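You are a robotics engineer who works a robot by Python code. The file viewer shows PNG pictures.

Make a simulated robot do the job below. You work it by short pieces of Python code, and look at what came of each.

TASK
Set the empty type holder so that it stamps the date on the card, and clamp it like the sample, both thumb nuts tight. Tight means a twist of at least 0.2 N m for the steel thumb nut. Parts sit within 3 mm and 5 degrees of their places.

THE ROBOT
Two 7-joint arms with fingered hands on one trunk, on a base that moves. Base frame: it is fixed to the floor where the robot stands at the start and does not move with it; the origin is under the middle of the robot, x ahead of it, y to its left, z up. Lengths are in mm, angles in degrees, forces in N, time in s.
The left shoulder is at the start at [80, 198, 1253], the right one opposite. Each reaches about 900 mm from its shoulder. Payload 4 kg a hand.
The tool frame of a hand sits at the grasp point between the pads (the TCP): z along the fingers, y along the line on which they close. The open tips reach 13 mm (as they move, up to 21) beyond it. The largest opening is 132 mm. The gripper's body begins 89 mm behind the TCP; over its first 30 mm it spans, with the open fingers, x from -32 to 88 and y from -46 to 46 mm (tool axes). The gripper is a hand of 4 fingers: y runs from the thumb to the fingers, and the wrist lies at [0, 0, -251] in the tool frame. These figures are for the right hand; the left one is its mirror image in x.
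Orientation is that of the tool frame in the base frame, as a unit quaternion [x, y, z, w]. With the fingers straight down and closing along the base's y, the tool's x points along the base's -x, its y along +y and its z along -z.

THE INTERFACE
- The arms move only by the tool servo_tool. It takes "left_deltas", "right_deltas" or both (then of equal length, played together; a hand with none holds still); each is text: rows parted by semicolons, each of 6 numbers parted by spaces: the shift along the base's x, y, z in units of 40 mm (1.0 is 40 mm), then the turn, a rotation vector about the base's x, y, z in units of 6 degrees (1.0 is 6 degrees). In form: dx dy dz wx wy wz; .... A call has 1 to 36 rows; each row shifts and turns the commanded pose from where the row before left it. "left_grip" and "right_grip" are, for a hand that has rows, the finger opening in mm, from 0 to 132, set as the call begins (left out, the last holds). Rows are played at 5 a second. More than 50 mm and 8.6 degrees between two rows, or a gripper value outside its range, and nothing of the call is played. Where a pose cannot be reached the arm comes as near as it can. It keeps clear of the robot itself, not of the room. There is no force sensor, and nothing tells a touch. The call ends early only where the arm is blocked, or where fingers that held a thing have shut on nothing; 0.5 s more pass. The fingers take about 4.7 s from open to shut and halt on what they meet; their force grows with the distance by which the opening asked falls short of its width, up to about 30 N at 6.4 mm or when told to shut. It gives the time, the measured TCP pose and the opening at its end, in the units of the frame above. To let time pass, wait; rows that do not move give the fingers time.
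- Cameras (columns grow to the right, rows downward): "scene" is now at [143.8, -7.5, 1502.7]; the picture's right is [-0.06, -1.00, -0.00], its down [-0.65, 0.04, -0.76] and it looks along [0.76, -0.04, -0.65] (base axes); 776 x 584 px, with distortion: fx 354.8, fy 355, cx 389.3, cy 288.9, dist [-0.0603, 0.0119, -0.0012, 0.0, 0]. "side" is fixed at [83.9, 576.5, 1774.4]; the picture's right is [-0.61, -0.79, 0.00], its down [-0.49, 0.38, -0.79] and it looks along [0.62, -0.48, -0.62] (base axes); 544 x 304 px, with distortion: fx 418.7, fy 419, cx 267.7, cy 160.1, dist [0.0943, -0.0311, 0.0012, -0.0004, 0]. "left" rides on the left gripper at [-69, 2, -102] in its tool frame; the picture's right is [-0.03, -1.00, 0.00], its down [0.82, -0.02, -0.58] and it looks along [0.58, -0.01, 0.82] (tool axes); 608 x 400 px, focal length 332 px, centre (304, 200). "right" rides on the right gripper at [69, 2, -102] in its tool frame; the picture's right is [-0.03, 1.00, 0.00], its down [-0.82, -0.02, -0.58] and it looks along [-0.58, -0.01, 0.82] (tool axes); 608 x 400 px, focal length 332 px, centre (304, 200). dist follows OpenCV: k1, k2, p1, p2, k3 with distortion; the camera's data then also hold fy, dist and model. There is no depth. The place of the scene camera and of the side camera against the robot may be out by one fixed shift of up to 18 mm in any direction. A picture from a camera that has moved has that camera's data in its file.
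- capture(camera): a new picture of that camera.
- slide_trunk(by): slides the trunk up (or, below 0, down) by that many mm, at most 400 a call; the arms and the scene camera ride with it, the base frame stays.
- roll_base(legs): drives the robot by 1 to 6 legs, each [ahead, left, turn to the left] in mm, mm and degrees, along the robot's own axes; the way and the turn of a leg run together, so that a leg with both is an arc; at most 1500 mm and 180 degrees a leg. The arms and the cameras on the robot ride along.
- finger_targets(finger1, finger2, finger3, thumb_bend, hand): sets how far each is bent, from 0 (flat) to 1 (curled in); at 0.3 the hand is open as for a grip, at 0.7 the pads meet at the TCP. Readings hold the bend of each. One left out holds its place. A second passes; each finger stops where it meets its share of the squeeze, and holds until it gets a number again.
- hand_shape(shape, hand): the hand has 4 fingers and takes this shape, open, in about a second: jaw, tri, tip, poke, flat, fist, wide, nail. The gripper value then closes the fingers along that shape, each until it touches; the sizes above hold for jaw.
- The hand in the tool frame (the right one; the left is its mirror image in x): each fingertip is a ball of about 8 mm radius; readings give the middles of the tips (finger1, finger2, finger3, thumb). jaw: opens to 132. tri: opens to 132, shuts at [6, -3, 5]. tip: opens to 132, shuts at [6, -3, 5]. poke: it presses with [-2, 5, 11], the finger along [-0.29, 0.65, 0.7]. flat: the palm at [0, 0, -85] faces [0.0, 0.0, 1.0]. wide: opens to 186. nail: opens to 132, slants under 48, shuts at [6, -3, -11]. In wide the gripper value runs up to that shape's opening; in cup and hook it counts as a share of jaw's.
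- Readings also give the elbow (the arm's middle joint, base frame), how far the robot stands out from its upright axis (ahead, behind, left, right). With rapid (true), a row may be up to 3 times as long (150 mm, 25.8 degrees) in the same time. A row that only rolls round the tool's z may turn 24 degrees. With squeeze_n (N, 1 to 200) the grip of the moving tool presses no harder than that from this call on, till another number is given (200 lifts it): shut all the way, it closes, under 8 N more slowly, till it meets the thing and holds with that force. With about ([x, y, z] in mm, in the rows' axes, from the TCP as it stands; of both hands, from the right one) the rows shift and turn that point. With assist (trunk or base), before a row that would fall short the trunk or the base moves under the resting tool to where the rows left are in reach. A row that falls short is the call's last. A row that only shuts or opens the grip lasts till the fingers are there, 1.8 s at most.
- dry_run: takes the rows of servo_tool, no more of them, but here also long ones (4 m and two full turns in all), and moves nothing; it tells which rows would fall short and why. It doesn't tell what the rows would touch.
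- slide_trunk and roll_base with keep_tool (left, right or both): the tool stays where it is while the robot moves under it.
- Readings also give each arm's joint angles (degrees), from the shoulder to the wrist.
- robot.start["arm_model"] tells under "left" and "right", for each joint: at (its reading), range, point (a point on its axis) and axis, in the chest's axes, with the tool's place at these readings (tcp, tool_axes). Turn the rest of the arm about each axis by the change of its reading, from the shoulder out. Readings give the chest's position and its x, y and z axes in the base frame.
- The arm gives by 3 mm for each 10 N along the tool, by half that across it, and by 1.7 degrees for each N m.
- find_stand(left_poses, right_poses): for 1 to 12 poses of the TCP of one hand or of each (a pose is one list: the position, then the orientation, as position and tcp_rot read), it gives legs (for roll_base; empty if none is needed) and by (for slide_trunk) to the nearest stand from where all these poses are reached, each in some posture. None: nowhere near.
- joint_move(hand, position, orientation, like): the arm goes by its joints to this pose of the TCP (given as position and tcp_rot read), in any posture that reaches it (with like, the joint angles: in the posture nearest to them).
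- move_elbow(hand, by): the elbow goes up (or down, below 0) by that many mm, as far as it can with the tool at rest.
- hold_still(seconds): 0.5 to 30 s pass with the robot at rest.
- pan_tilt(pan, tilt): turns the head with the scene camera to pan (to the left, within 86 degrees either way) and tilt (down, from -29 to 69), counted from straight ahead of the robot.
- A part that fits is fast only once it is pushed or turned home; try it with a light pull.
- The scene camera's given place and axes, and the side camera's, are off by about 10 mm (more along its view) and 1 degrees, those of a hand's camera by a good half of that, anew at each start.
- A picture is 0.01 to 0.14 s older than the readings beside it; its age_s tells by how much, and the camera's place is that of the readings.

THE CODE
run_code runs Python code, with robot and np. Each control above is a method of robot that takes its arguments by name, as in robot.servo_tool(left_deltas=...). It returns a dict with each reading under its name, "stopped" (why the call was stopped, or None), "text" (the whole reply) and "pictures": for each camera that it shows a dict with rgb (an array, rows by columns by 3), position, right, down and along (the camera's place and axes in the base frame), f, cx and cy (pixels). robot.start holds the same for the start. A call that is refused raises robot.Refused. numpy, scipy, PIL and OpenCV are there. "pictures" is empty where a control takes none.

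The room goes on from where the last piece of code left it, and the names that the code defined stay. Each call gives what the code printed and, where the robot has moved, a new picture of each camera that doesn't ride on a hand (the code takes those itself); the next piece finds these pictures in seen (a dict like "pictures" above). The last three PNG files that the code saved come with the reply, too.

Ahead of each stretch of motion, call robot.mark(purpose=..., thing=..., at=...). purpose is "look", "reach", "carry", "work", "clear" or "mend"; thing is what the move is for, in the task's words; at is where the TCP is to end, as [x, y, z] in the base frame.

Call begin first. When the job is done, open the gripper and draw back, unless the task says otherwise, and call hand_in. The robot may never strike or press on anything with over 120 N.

Request:
begin()

```text
The code runs in /workdir/runs/start0.
clock: 0.0
left_position: [516.5, 74.1, 987.5]
left_tcp_rot: [0.0, 1.0, 0.0, 0.001]
left_gripper_width: 131.8
left_shape: jaw
left_bend: [0.3, 0.3, 0.3, 0.3]
left_fingertips: [[-18.4, 73.2, 4.6], [17.8, 74.6, 5.0], [18.2, -74.2, 4.6], [-18.2, -73.8, 5.1]]
left_joint angles: [-15.8, -1.0, 93.1, 25.9, 106.2, 163.4, -147.9]
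left_elbow: [238.3, 153.2, 1125.1]
right_position: [539.5, -335.8, 985.8]
right_tcp_rot: [0.0, 1.0, 0.0, 0.0]
right_gripper_width: 132.1
right_shape: jaw
right_bend: [0.3, 0.3, 0.3, 0.3]
right_fingertips: [[17.9, 74.1, 4.7], [-18.1, 74.3, 4.5], [-18.5, -73.8, 5.5], [17.9, -73.9, 4.5]]
right_joint angles: [16.7, 8.1, 85.0, 24.2, 70.9, -160.3, -35.8]
right_elbow: [261.9, -252.1, 1130.7]
trunk travel left (down, up): [-663.0, 177.0]
robot x, y, heading: [-5.2, -2.5, 0.1]
stands out: [611.0, 275.0, 281.0, 418.0]
chest position: [3.7, -0.9, 1253.7]
chest axes: [[1.0, 0.0, -0.0026], [0.0, 1.0, 0.0007], [0.0026, -0.0007, 1.0]]
head pan, tilt: [-3.3, 40.2]
at 0 s; pictures: scene, side
```

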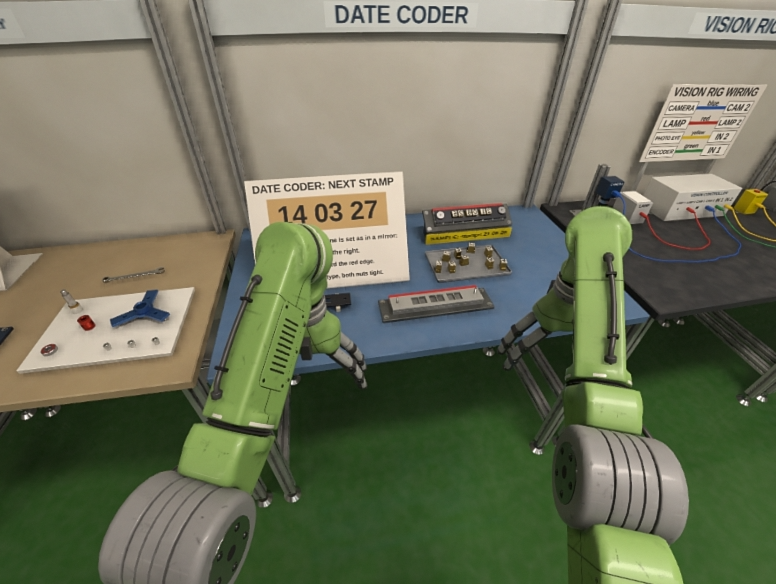

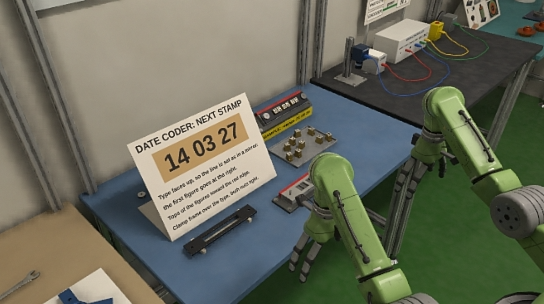

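```python
import cv2, json
from PIL import Image
print(robot.start.keys())
print(robot.start['arm_model'])
P={}
for c in ['scene','side','left','right']:
    r=robot.capture(camera=c)
    P[c]=r['pictures'][c]
    print(c,{k:v for k,v in P[c].items() if k!='rgb'})
def crop(p,x0,y0,x1,y1,s,name):
    im=p['rgb'] if isinstance(p,dict) else p
    im=cv2.resize(im[y0:y1,x0:x1],None,fx=s,fy=s,interpolation=cv2.INTER_CUBIC)
    Image.fromarray(im).save(name)
crop(P['scene'],360,190,540,340,6,'a.png')
crop(P['left'],0,0,608,400,2,'b.png')
crop(P['right'],0,0,608,400,2,'c.png')
```

```text
dict_keys(['stopped', 'text', 'clock', 'left_position', 'left_tcp_rot', 'left_gripper_width', 'left_shape', 'left_bend', 'left_fingertips', 'left_joint angles', 'left_elbow', 'right_position', 'right_tcp_rot', 'right_gripper_width', 'right_shape', 'right_bend', 'right_fingertips', 'right_joint angles', 'right_elbow', 'trunk travel left (down, up)', 'robot x, y, heading', 'stands out', 'chest position', 'chest axes', 'head pan, tilt', 'pictures', 'arm_model'])
{'left': {'at': [-15.82, -1.01, 93.12, 25.93, 106.25, 163.4, -147.93], 'range': [[-107.0, 107.0], [-66.0, 124.0], [-26.0, 95.0], [2.0, 147.0], [-164.0, 164.0], [-164.0, 164.0], [-172.0, 172.0]], 'point': [[76.5, 198.5, 100.2], [76.8, 198.4, 0.2], [74.4, 199.1, -167.7], [234.5, 153.7, -125.1], [333.6, 125.6, -110.7], [509.6, 75.8, -12.7], [509.9, 75.7, -82.7]], 'axis': [[-0.0026, 0.0007, 1.0], [-0.2727, -0.9621, 0.0], [-0.2727, -0.9621, 0.0], [-0.2727, -0.9621, 0.0], [-0.8479, 0.2403, -0.4725], [-0.736, 0.4604, 0.4964], [-0.0045, 0.0011, 1.0]], 'slides': [False, False, False, False, False, False, False], 'tcp': [510.7, 75.5, -264.0], 'tool_axes': [[-1.0, 0.0001, -0.0045], [0.0001, 1.0, -0.0011], [0.0045, -0.0011, -1.0]]}, 'right': {'at':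 [16.68, 8.07, 84.96, 24.2, 70.9, -160.32, -35.79], 'range': [[-107.0, 107.0], [-66.0, 124.0], [-26.0, 95.0], [2.0, 147.0], [-164.0, 164.0], [-164.0, 164.0], [-172.0, 172.0]], 'point': [[76.5, -196.6, 100.5], [76.8, -196.6, 0.5], [99.8, -203.5, -165.7], [258.5, -251.1, -120.5], [357.4, -280.7, -107.6], [533.9, -333.6, -12.2], [534.2, -333.6, -82.2]], 'axis': [[0.0026, -0.0007, -1.0], [-0.287, -0.9579, 0.0], [-0.287, -0.9579, 0.0], [-0.287, -0.9579, 0.0], [0.8507, -0.2549, 0.4598], [0.7046, -0.5069, -0.4967], [0.0043, -0.0009, -1.0]], 'slides': [False, False, False, False, False, False, False], 'tcp': [535.0, -333.8, -263.5], 'tool_axes': [[-1.0, 0.0, -0.0043], [0.0, 1.0, -0.0009], [0.0043, -0.0009, -1.0]]}}
scene {'position': array([ 143.8,   -7.5, 1502.7]), 'right': array([-5.820e-02, -9.983e-01, -6.000e-04]), 'down': array([-0.6463,  0.0381, -0.7621]), 'along': array([ 0.7609, -0.044 , -0.6474]), 'f': 354.8, 'cx': 389.3, 'cy': 288.9, 'fy': 355.0, 'dist': array([-0.0603,  0.0119, -0.0012,  0.    ,  0.    ]), 'model': 'radial', 'age_s': 0.035}
side {'position': array([  83.9,  576.5, 1774.4]), 'right': array([-0.6142, -0.7891,  0.    ]), 'down': array([-0.4865,  0.3786, -0.7874]), 'along': array([ 0.6213, -0.4836, -0.6165]), 'f': 418.7, 'cx': 267.7, 'cy': 160.1, 'fy': 419.0, 'dist': array([ 0.0943, -0.0311,  0.0012, -0.0004,  0.    ]), 'model': 'radial', 'age_s': 0.017}
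left {'position': array([ 585.3,   75.6, 1087.8]), 'right': array([ 2.610e-02, -9.997e-01,  6.000e-04]), 'down': array([-0.8154, -0.021 ,  0.5786]), 'along': array([-0.5783, -0.0156, -0.8157]), 'f': 332.5, 'cx': 304.0, 'cy': 200.0, 'age_s': 0.033}
right {'position': array([ 469.8, -333.6, 1088.1]), 'right': array([0.0256, 0.9997, 0.0011]), 'down': array([ 0.8167, -0.0216,  0.5766]), 'along': array([ 0.5764, -0.0139, -0.817 ]), 'f': 332.5, 'cx': 304.0, 'cy': 200.0, 'age_s': 0.036}
at 0 s; pictures: a.png, b.png, c.png
```

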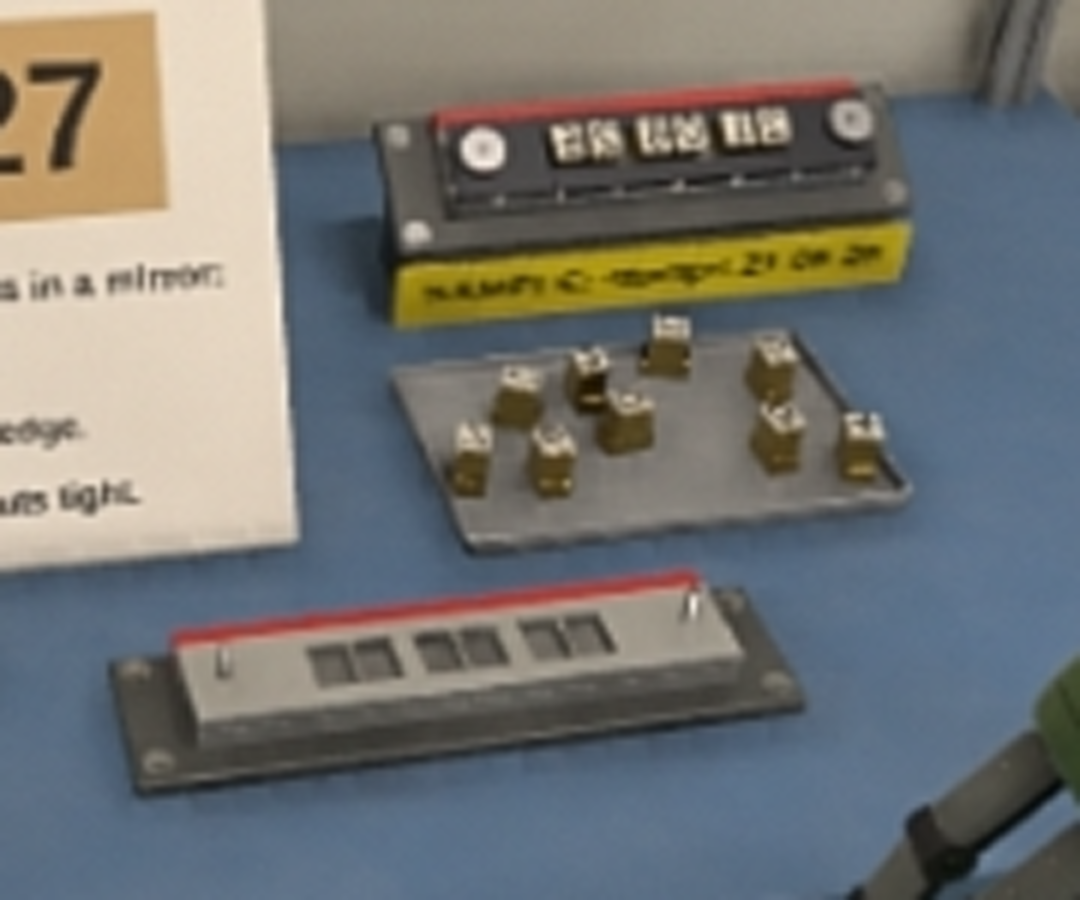

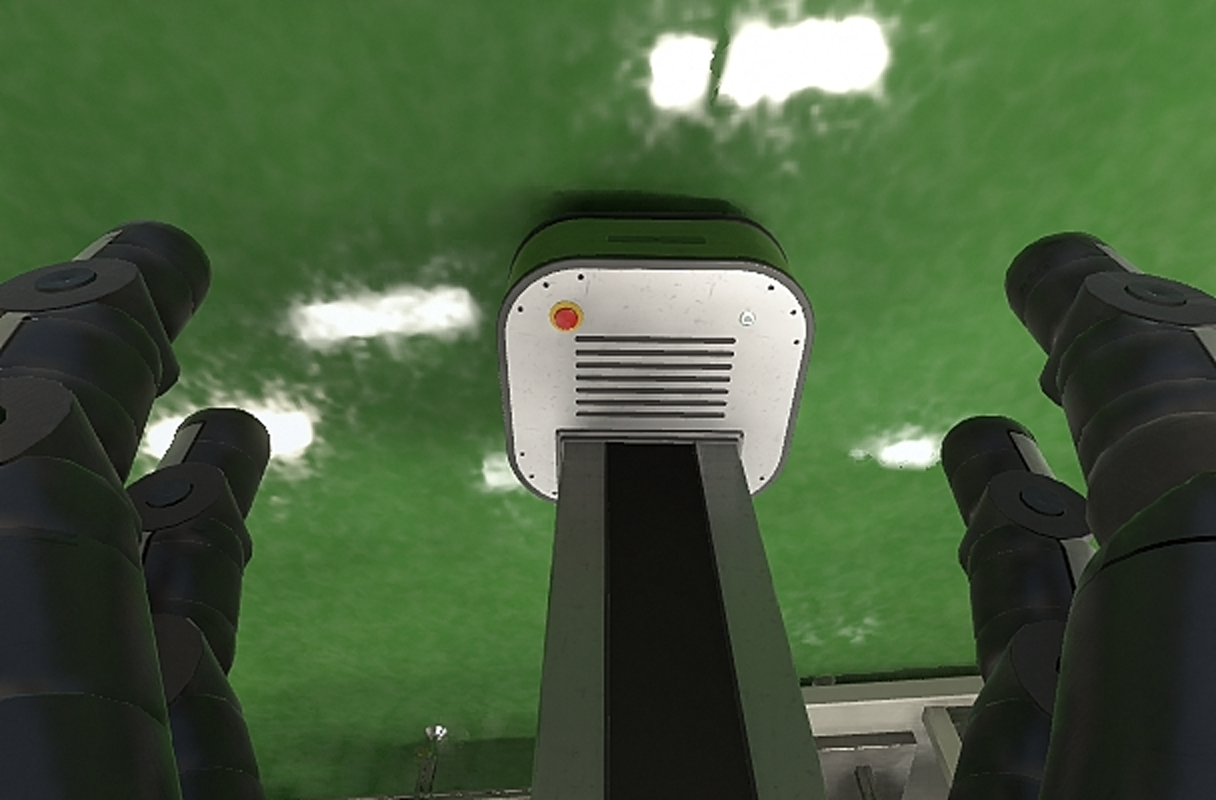

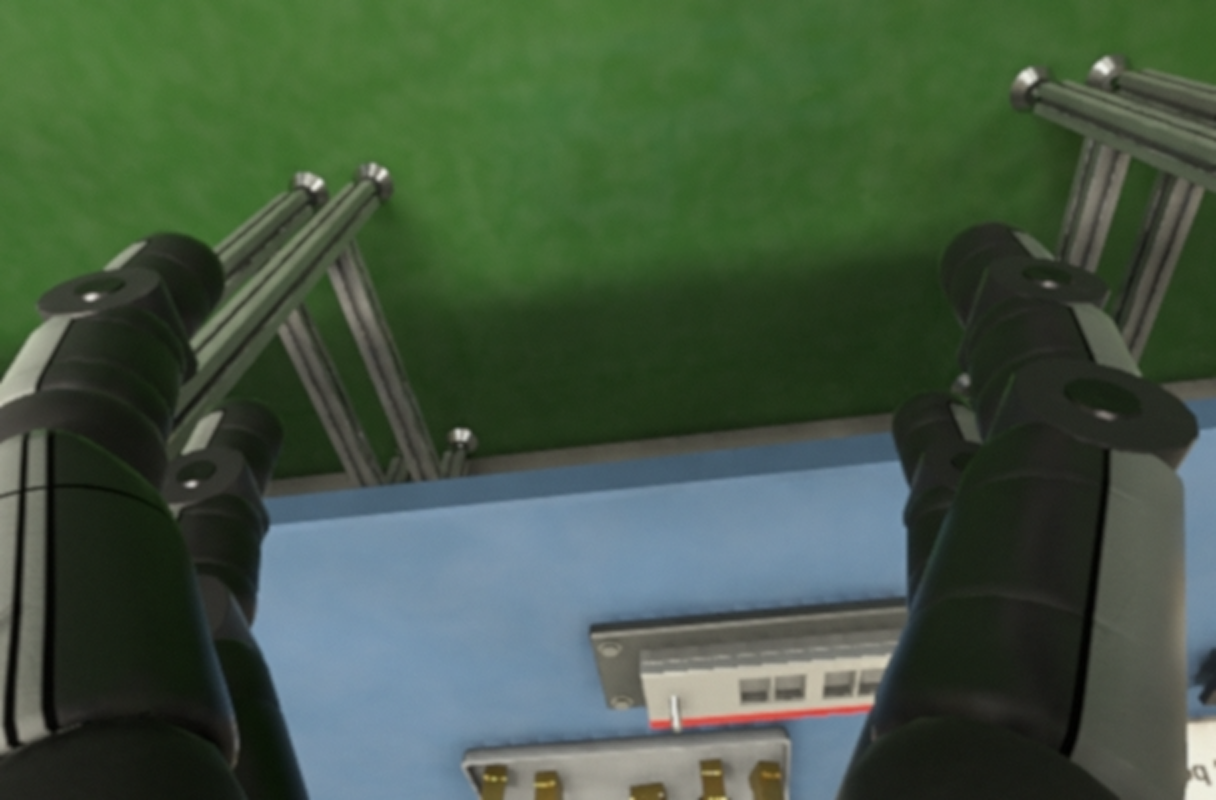

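```python
crop(P['side'],110,80,350,270,5,'a.png')
crop(P['scene'],210,160,430,380,5,'b.png')
def ray(p,u,v):
    K=np.array([[p['f'],0,p['cx']],[0,p.get('fy',p['f']),p['cy']],[0,0,1.]])
    d=np.array(p.get('dist',np.zeros(5)),float)
    x,y=cv2.undistortPoints(np.array([[[u,v]]],float),K,d)[0,0]
    r=np.array(p['along'])+x*np.array(p['right'])+y*np.array(p['down'])
    return np.array(p['position'],float), r/np.linalg.norm(r)
def onz(p,u,v,z):
    o,r=ray(p,u,v); return o+r*(z-o[2])/r[2]
def tri(obs):
    A=np.zeros((3,3));b=np.zeros(3);L=[]
    for p,u,v in obs:
        o,r=ray(p,u,v);M=np.eye(3)-np.outer(r,r);A+=M;b+=M@o;L.append((o,M))
    X=np.linalg.solve(A,b)
    return X,[round(float(np.linalg.norm(M@(X-o))),2) for o,M in L]
def proj(p,X):
    X=np.atleast_2d(X)-np.array(p['position'])
    c=np.stack([X@p['right'],X@p['down'],X@p['along']],1)
    K=np.array([[p['f'],0,p['cx']],[0,p.get('fy',p['f']),p['cy']],[0,0,1.]])
    d=np.array(p.get('dist',np.zeros(5)),float)
    return cv2.projectPoints(c,np.zeros(3),np.zeros(3),K,d)[0][:,0]
np.set_printoptions(precision=2,suppress=True,linewidth=160)
S=P['scene'];Rr=P['right']
print('screw FR',tri([(S,360+777/6,190+686/6),(Rr,610/2,650/2)]))
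print('screw BR',tri([(S,360+731/6,190+598/6),(Rr,622/2,702/2)]))
print('stud R base',tri([(S,360+688/6,190+618/6),(Rr,675/2,697/2)]))
print('pocket R',tri([(S,360+587/6,190+633/6),(Rr,754/2,690/2)]))
print('tray FR',tri([(S,360+910/6,190+490/6),(Rr,464/2,756/2)]))
print('tray FL',tri([(S,360+470/6,190+545/6),(Rr,788/2,733/2)]))
```

```text
screw FR (array([ 876.18, -341.2 ,  809.3 ]), [2.53, 2.53])
screw BR (array([ 937.79, -333.93,  812.12]), [1.91, 1.91])
stud R base (array([ 898.53, -298.21,  833.33]), [0.64, 0.64])
pocket R (array([ 887.34, -246.08,  836.07]), [0.41, 0.41])
tray FR (array([1044.01, -468.21,  794.83]), [4.72, 4.72])
tray FL (array([ 980.21, -206.99,  816.28]), [0.25, 0.25])
at 0 s; pictures: a.png, b.png
```

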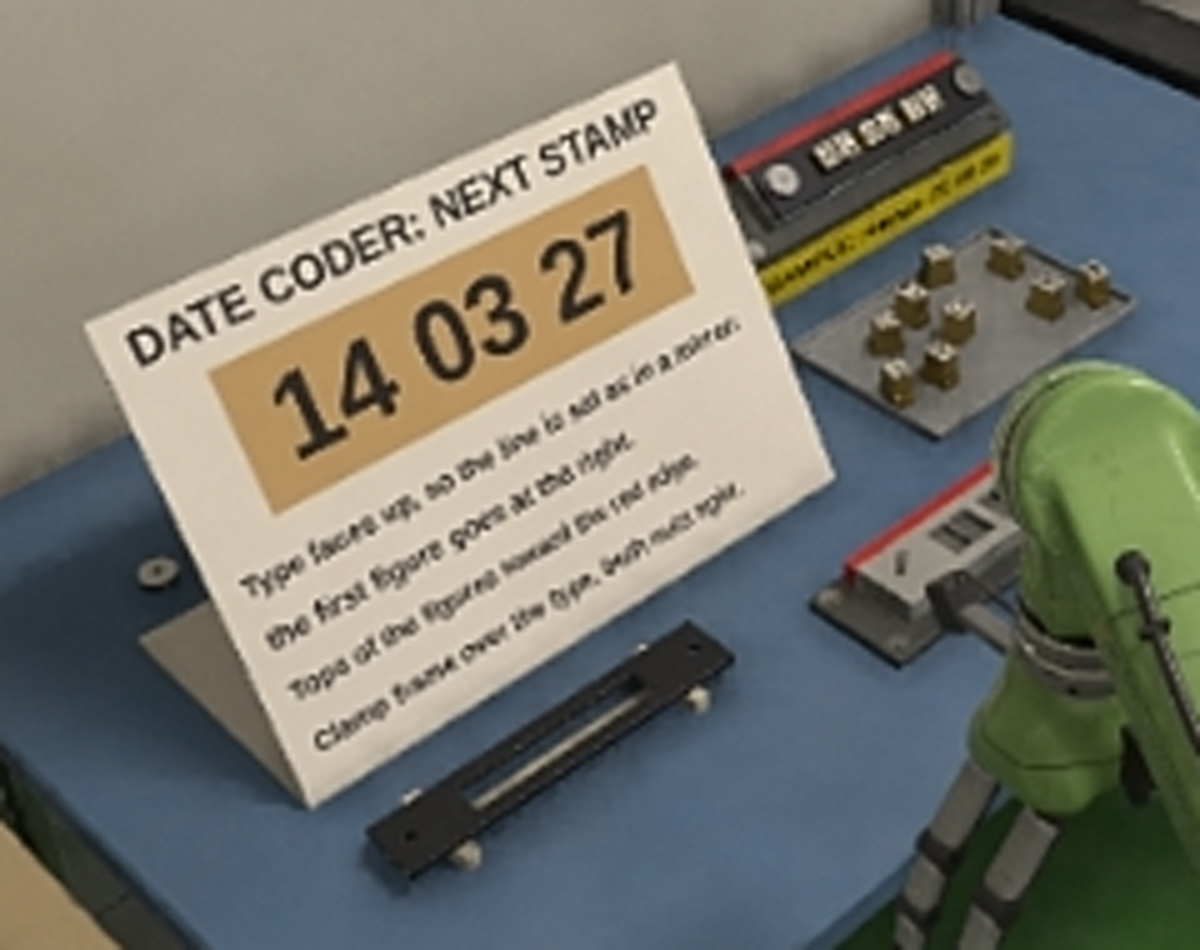

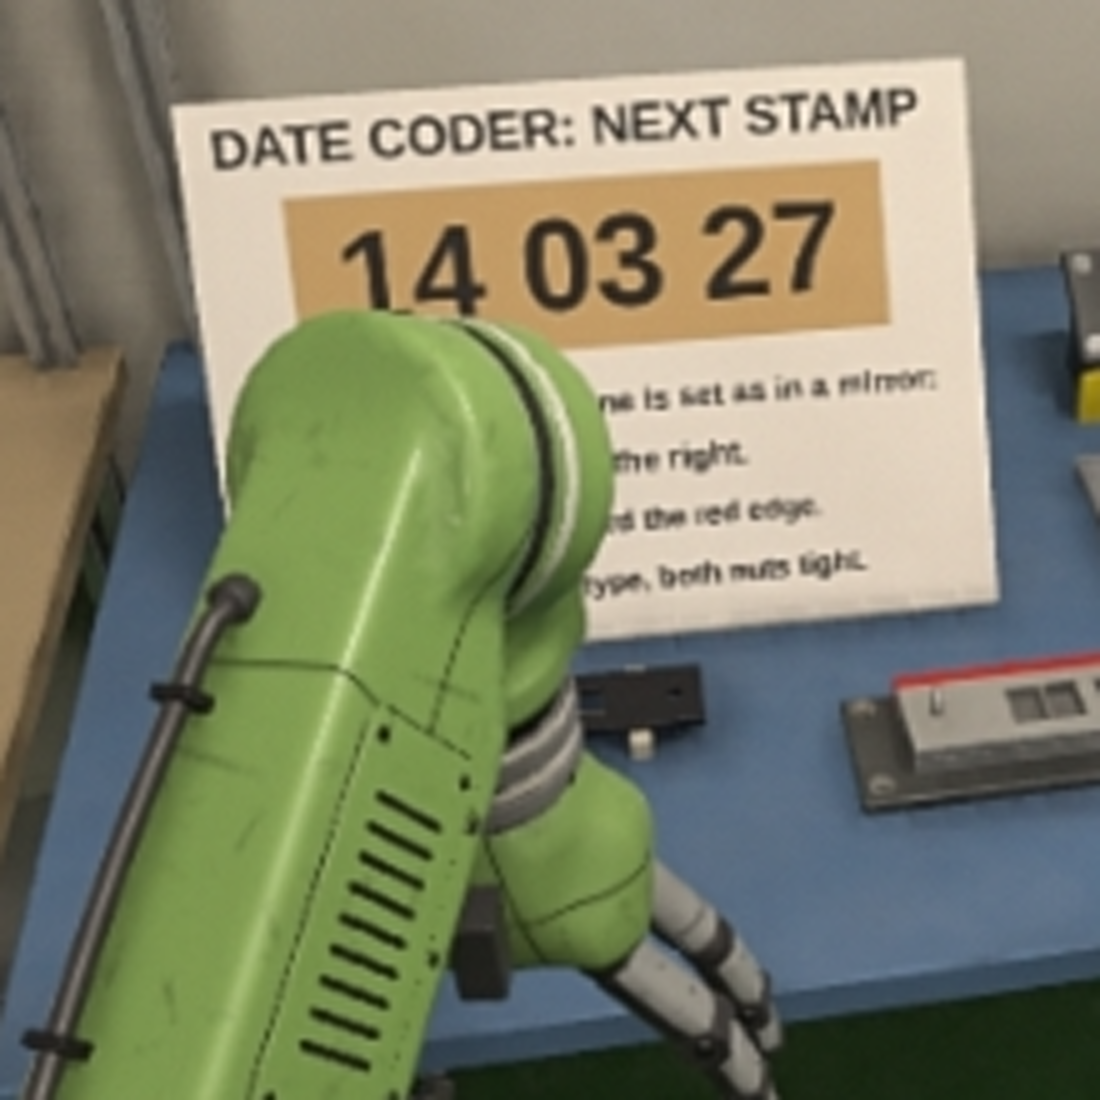

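```python
D=P['side']
def sd(x,y): return (D,110+x/5,80+y/5)
def sa(x,y): return (S,360+x/6,190+y/6)
def sb(x,y): return (S,210+x/5,160+y/5)
for n,o in dict(cardTL=[sd(84,323),sb(172,105)],cardTR=[sd(673,62),sb(963,57)],cardBR=[sd(834,477),sb(998,600)],
  plateFL=[sd(899,664),sa(138,790)],plateBL=[sd(810,603),sa(108,662)],trayFL=[sd(938,436),sa(470,548)],trayBL=[sd(794,353),sa(390,372)],
  trayFR=[sd(1136,300),sa(912,490)],trayBR=[sd(992,229),sa(793,329)],studL=[sd(898,575),sa(225,676)],frameholeR=[sd(694,654),sb(675,690)],
  sampleNutL=[sd(783,179),sa(483,148)],sampleNutR=[sd(967,79),sa(851,120)]).items():
    print(n,tri(o))
for z in (800,810,820,830):
    print(z,'nut',onz(*sd(157,571),z+8),'cardBL',onz(*sd(313,808),z),'cardfoot',onz(*sd(139,638),z),'holeL',onz(*sd(409,835),z+15))
crop(P['side'],60,150,220,290,7,'a.png')
crop(P['side'],230,60,430,230,6,'b.png')
crop(P['scene'],380,170,680,380,4,'c.png')
```

```text
cardTL (array([1020.48,  314.58, 1129.17]), [6.16, 6.16])
cardTR (array([1065.21,  -94.91, 1124.99]), [5.12, 5.12])
cardBR (array([ 914.71, -108.27,  871.72]), [4.06, 4.06])
plateFL (array([751.6 , -26.25, 875.97]), [3.95, 3.95])
plateBL (array([825.01, -16.11, 878.85]), [5.34, 5.34])
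trayFL (array([ 899.5 , -187.25,  876.47]), [3.25, 3.25])
trayBL (array([1032.28, -166.44,  881.88]), [6.03, 6.03])
trayFR (array([ 929.27, -407.54,  877.63]), [3.43, 3.43])
trayBR (array([1062.56, -385.25,  881.77]), [4.73, 4.73])
studL (array([798.86, -64.94, 892.84]), [4.67, 4.67])
frameholeR (array([829.34,  69.46, 885.75]), [6.75, 6.75])
sampleNutL (array([1114.58, -221.01,  964.64]), [4.7, 4.7])
sampleNutR (array([1142.87, -425.45,  962.06]), [3.36, 3.36])
800 nut [1172.22  267.67  808.  ] cardBL [928.37 281.01 800.  ] cardfoot [1128.27  301.55  800.  ] holeL [862.35 251.48 815.  ]
810 nut [1160.96  270.87  818.  ] cardBL [919.71 284.05 810.  ] cardfoot [1117.55  304.38  810.  ] holeL [854.24 254.87 825.  ]
820 nut [1149.7   274.06  828.  ] cardBL [911.04 287.08 820.  ] cardfoot [1106.83  307.2   820.  ] holeL [846.13 258.25 835.  ]
830 nut [1138.43  277.26  838.  ] cardBL [902.37 290.11 830.  ] cardfoot [1096.11  310.02  830.  ] holeL [838.01 261.64 845.  ]
at 0 s; pictures: a.png, b.png, c.png
```

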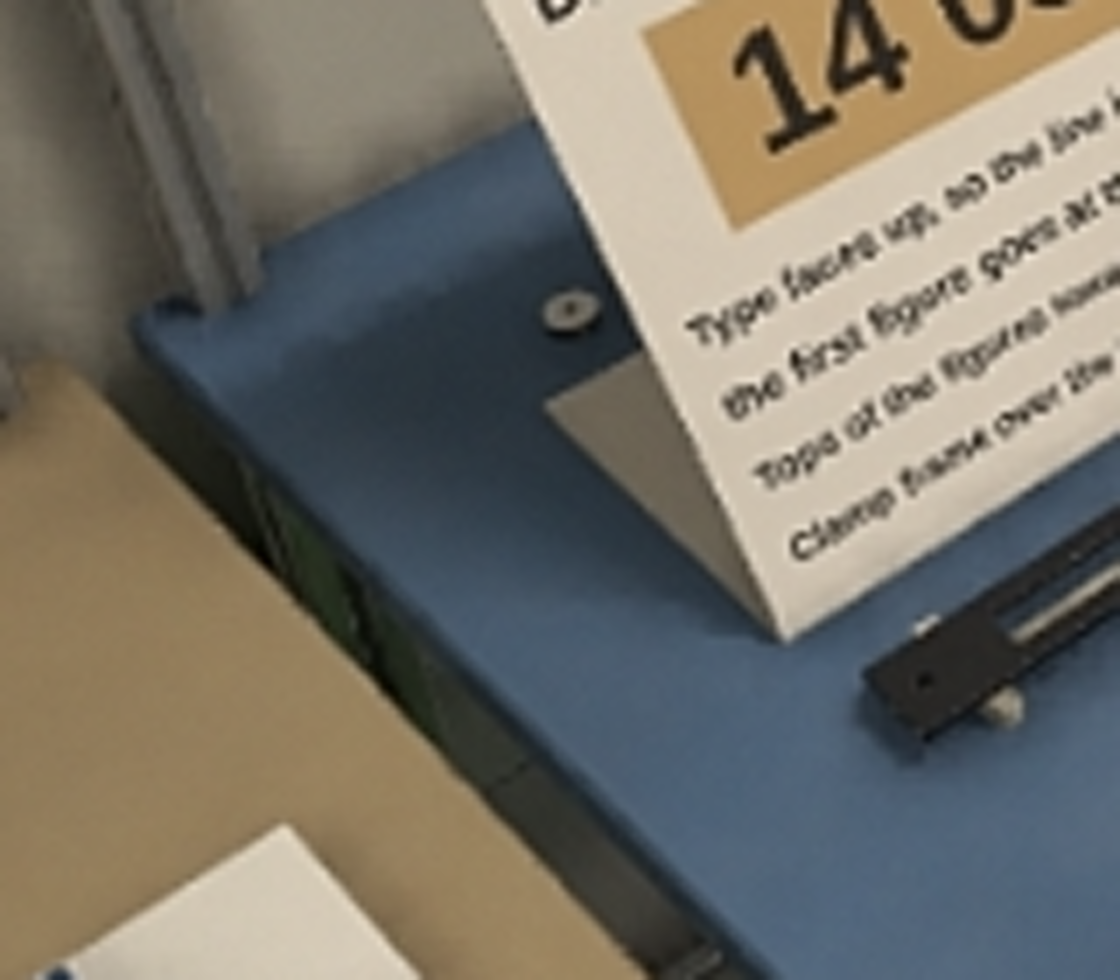

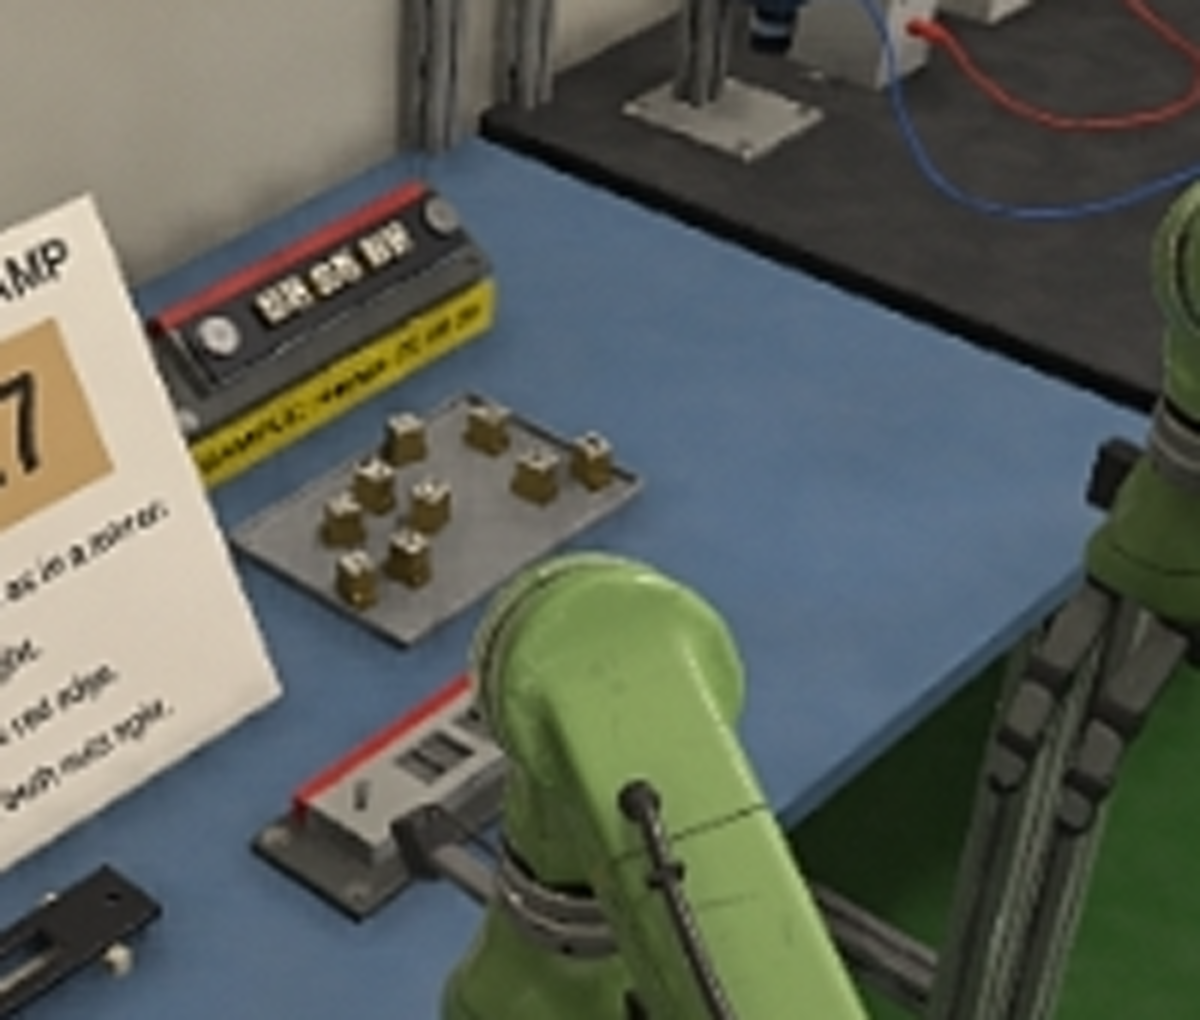

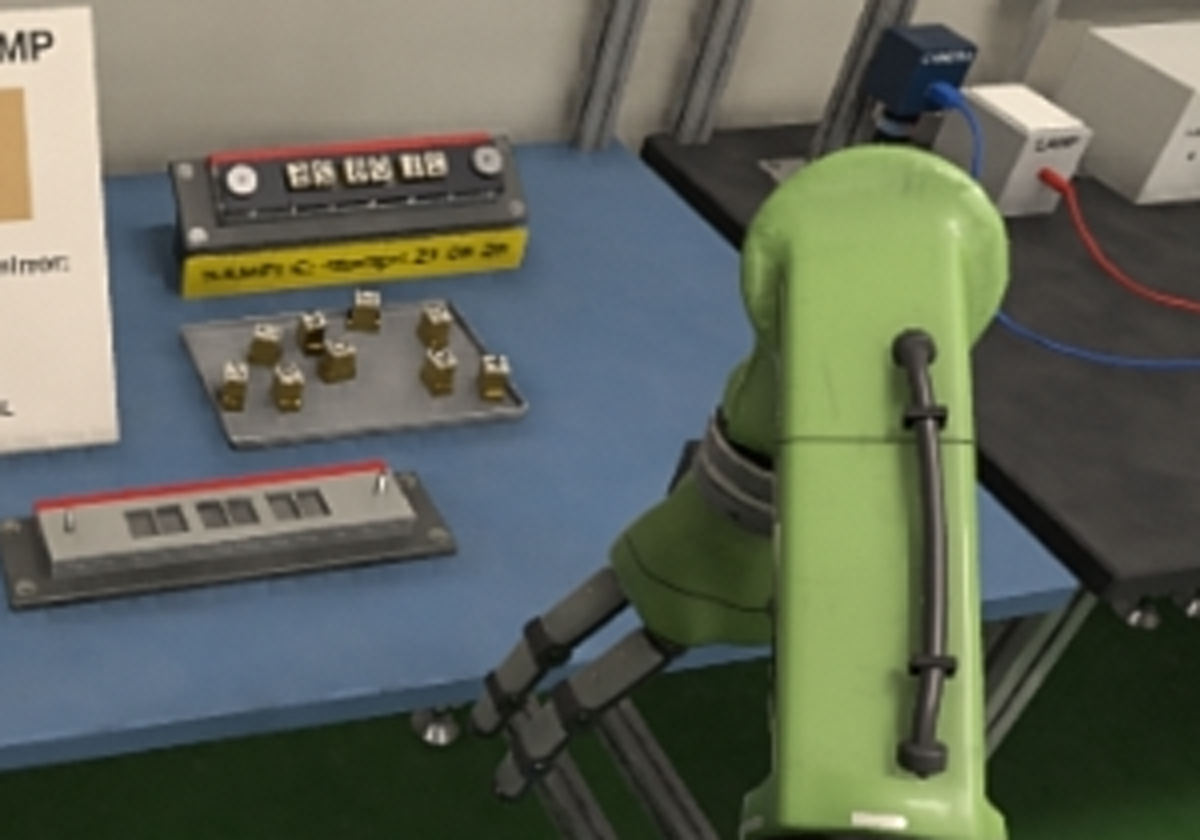

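```python
def ortho(p,z,x0,x1,y0,y1,s):
    # image: up = +x, right = -y
    xs=np.arange(x1,x0,-1/s); ys=np.arange(y1,y0,-1/s)
    X,Y=np.meshgrid(xs,ys,indexing='ij')
    pts=np.stack([X.ravel(),Y.ravel(),np.full(X.size,z)],1)-np.array(p['position'])
    c=np.stack([pts@p['right'],pts@p['down'],pts@p['along']],1)
    x=c[:,0]/c[:,2];y=c[:,1]/c[:,2];r2=x*x+y*y
    k1,k2,p1,p2,k3=p.get('dist',np.zeros(5))
    f=1+k1*r2+k2*r2*r2
    xd=x*f+2*p1*x*y+p2*(r2+2*x*x);yd=y*f+p1*(r2+2*y*y)+2*p2*x*y
    u=(xd*p['f']+p['cx']);v=(yd*p.get('fy',p['f'])+p['cy'])
    u[c[:,2]<=0]=-10
    return cv2.remap(p['rgb'],u.reshape(X.shape).astype(np.float32),v.reshape(X.shape).astype(np.float32),cv2.INTER_CUBIC)
a=ortho(S,870,550,1400,-750,450,1);b=ortho(D,870,550,1400,-750,450,1)
Image.fromarray(a).save('a.png');Image.fromarray(b).save('b.png')
crop(S,0,200,300,450,4,'c.png')
```

```text
at 0 s; pictures: a.png, b.png, c.png
```

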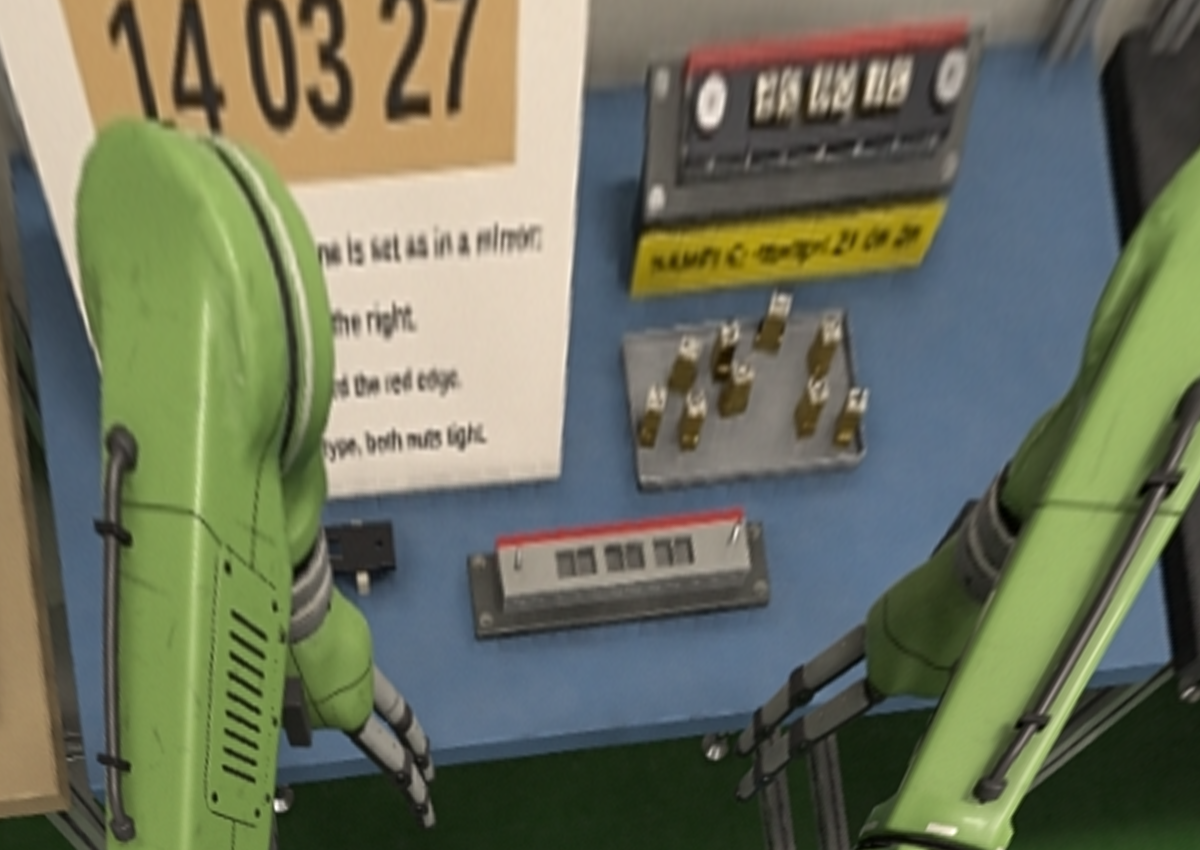

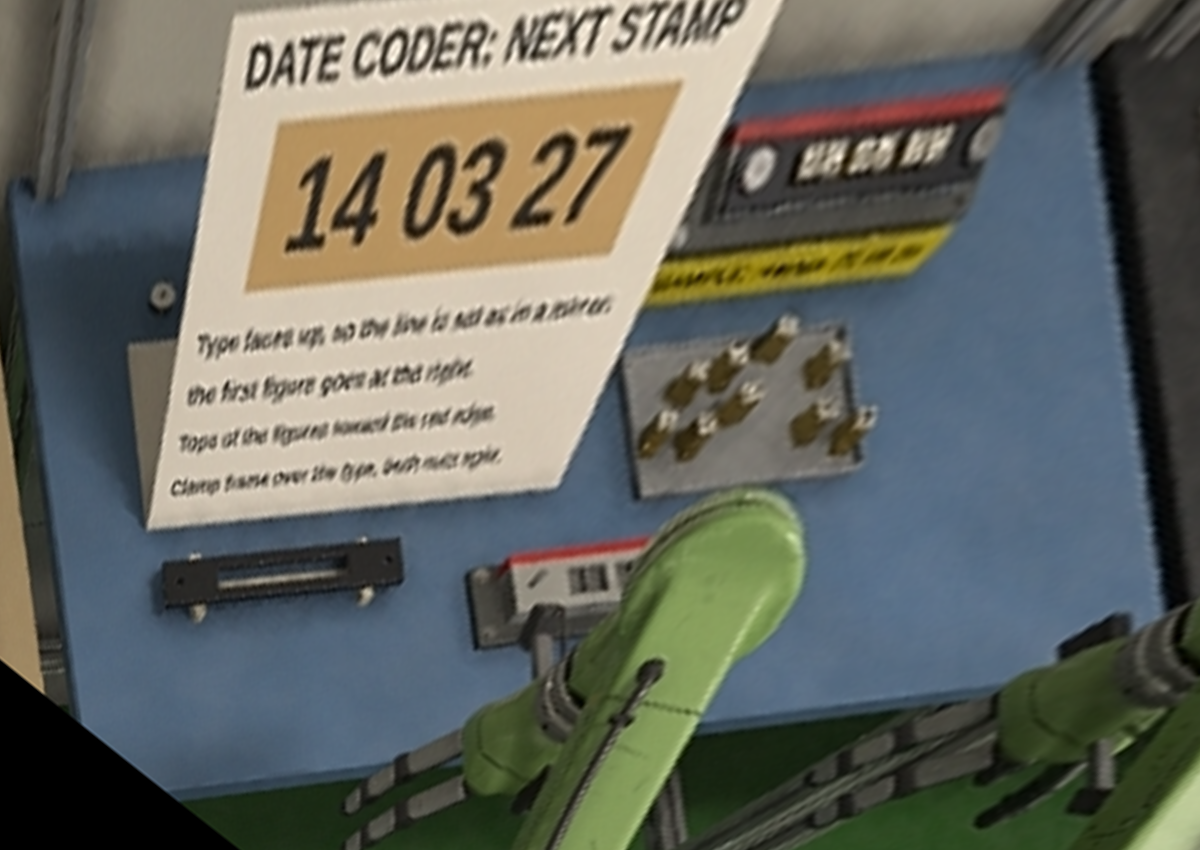

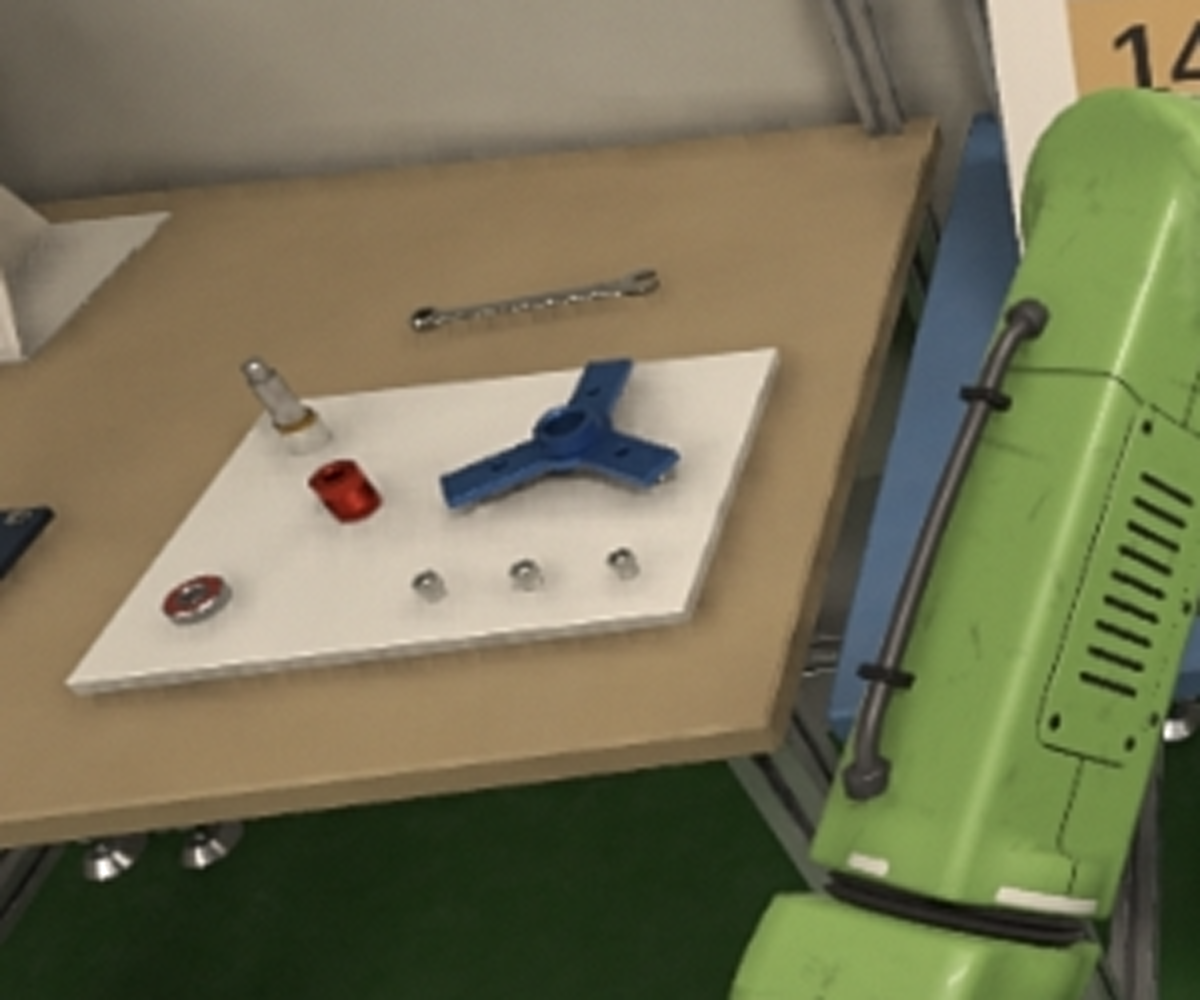

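```python
from scipy.spatial.transform import Rotation as Rot, Slerp
from scipy.optimize import least_squares
AM=robot.start['arm_model']
def fk_chest(h,q):
    m=AM[h];R=np.eye(3);t=np.zeros(3);pts=[]
    for i in range(7):
        a=np.array(m['axis'][i]);a/=np.linalg.norm(a);p=np.array(m['point'][i])
        pts.append(R@p+t)
        Ri=Rot.from_rotvec(a*np.radians(q[i]-m['at'][i])).as_matrix()
        t=R@(p-Ri@p)+t;R=R@Ri
    return R@np.array(m['tcp'])+t, R@np.array(m['tool_axes']).T, np.array(pts)
def Rz(a): return Rot.from_euler('z',a,degrees=True).as_matrix()
R0=np.diag([-1.,1,-1])
def Rdown(yaw): return Rz(yaw)@R0
def chest(bx,by,hd,dz=0): return np.array([bx,by,1253.7+dz])+Rz(hd)@np.array([8.9,1.6,0]),Rz(hd)
def fk(h,q,ch):
    p,R,pts=fk_chest(h,q);return ch[1]@p+ch[0],ch[1]@R,pts@ch[1].T+ch[0]
def ik(h,p,R,ch,q0,w=0.02):
    rg=np.array(AM[h]['range'])
    def f(q):
        a,b,_=fk(h,q,ch)
        return np.r_[a-p,Rot.from_matrix(b@R.T).as_rotvec()*300,w*(q-q0)]
    s=least_squares(f,np.clip(q0,rg[:,0]+1.1,rg[:,1]-1.1),bounds=(rg[:,0]+1,rg[:,1]-1))
    return s.x,np.linalg.norm(s.fun[:6])
qR=np.array(AM['right']['at']);qL=np.array(AM['left']['at'])
print(fk('right',qR,chest(-5.2,-2.5,0.1))[0])
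for bx in (200,250,300):
  ch=chest(bx,-60,7)
  print(bx)
  for p,y in [((805,-110,900),97),((820,-225,900),97),((805,-110,900),-83),((820,-225,900),-83),((1050,-320,890),0),((950,-200,890),0),((960,-395,890),0),((1050,-320,990),0)]:
    print(p,y,*ik('right',np.array(p),Rdown(y),ch,qR))
```

```text
[ 539.28 -333.75  990.2 ]
200
(805, -110, 900) 97 [  -8.02   18.02   48.04   47.9    63.04 -151.37 -108.97] 0.017047589655849845
(820, -225, 900) 97 [   4.97   18.73   44.57   52.07   66.34 -155.24 -118.64] 0.020186421431068028
(805, -110, 900) -83 [  -8.03   13.32   74.99   13.71   45.73 -127.9    53.7 ] 0.010357581883558443
(820, -225, 900) -83 [   4.97   12.45   74.48   15.95   46.62 -129.35   41.63] 0.008658159985680777
(1050, -320, 890) 0 [ 12.92  80.4  -12.05  18.81  27.62 -92.56 -68.31] 82.86299400985612
(950, -200, 890) 0 [   3.15   79.43  -11.47   18.75   32.84 -104.37  -53.34] 4.297512434834645
(960, -395, 890) 0 [  20.13   79.98  -11.97   18.8    31.35 -101.26  -71.77] 24.094732571589375
(1050, -320, 990) 0 [  12.92   88.52  -12.04   18.81   32.76 -104.26  -63.17] 75.58013198210276
250
(805, -110, 900) 97 [  -9.62    4.5    57.71   55.5    73.44 -163.    -96.97] 0.014607702309253975
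(820, -225, 900) 97 [   4.75    3.06   59.23   55.4    73.4  -163.   -111.36] 0.014735989002582254
(805, -110, 900) -83 [  -9.62   -3.15   89.85   17.03   47.59 -130.78   57.16] 0.010779878322496595
(820, -225, 900) -83 [   4.75   -4.58   89.26   20.13   48.79 -132.65   44.02] 0.008910580706486346
(1050, -320, 890) 0 [ 13.35  80.18 -12.02  18.81  30.   -98.18 -66.35] 44.58497807218675
(950, -200, 890) 0 [   2.82   42.59   34.96   21.12   42.41 -122.53  -43.44] 0.02516102254936774
(960, -395, 890) 0 [  21.18   57.29   17.35   19.51   38.48 -115.66  -65.69] 0.05695221175507622
(1050, -320, 990) 0 [  13.35   88.64  -12.01   18.8    36.02 -110.93  -60.34] 37.31911379849703
300
(805, -110, 900) 97 [ -11.58  -11.57   72.81   56.46   73.45 -163.    -95.01] 0.011666778077413504
(820, -225, 900) 97 [   4.48  -13.67   74.44   56.92   73.4  -163.   -111.09] 0.012527997332915868
(805, -110, 900) -83 [ -11.58  -18.89   94.     33.54   53.83 -139.72   65.36] 0.015224303259359145
(820, -225, 900) -83 [   4.47  -20.78   94.     36.14   54.85 -141.14   50.35] 0.013193201929763287
(1050, -320, 890) 0 [  13.84   79.6   -11.69   18.78   32.61 -103.96  -64.23] 6.672234165572951
(950, -200, 890) 0 [   2.44   23.27   54.4    26.69   48.28 -131.87  -37.19] 0.010156460846954766
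(960, -395, 890) 0 [  22.41   33.98   42.5    25.71   45.83 -128.2   -59.56] 0.01759936955677786
(1050, -320, 990) 0 [  13.84   82.42   -3.13   18.09   41.19 -120.49  -55.65] 0.27197531118977936
at 0 s; pictures: none, as the robot has not moved
```

```python
robot.mark(purpose="reach",thing="type on the tray",at=[891,-414,986])
r=robot.roll_base(legs=[[305,-166,7]])
print(r['text'])
last=r
p=robot.capture(camera='right')['pictures']['right'];V=[p]
crop(p,0,0,608,400,2,'c.png')
pl=robot.capture(camera='left')['pictures']['left']
crop(pl,0,0,608,400,2,'b.png')
```

```text
clock: 2.9
left_position: [816.7, -13.6, 985.0]
left_tcp_rot: [-0.06, 0.998, 0.001, -0.001]
left_gripper_width: 131.8
left_shape: jaw
left_bend: [0.3, 0.3, 0.3, 0.3]
left_fingertips: [[-18.4, 73.2, 4.6], [17.8, 74.6, 5.0], [18.2, -74.2, 4.6], [-18.2, -73.8, 5.1]]
left_joint angles: [-15.8, -0.9, 93.2, 25.7, 106.2, 163.4, -148.0]
left_elbow: [529.6, 32.0, 1128.0]
right_position: [891.3, -416.7, 986.7]
right_tcp_rot: [-0.06, 0.998, 0.001, -0.001]
right_gripper_width: 132.1
right_shape: jaw
right_bend: [0.3, 0.3, 0.3, 0.3]
right_fingertips: [[17.9, 74.1, 4.7], [-18.1, 74.3, 4.5], [-18.5, -73.8, 5.5], [17.9, -73.9, 4.5]]
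right_joint angles: [16.6, 8.3, 84.8, 24.0, 70.9, -160.3, -35.7]
right_elbow: [601.9, -365.5, 1131.1]
trunk travel left (down, up): [-663.0, 177.0]
robot x, y, heading: [313.7, -148.5, 6.7]
stands out: [612.0, 275.0, 280.0, 418.0]
chest position: [317.8, -148.7, 1253.3]
chest axes: [[0.9928, 0.1196, -0.0038], [-0.1196, 0.9928, 0.0011], [0.0039, -0.0006, 1.0]]
head pan, tilt: [-3.3, 40.2]
at 3 s; pictures: scene, side, c.png, b.png
```

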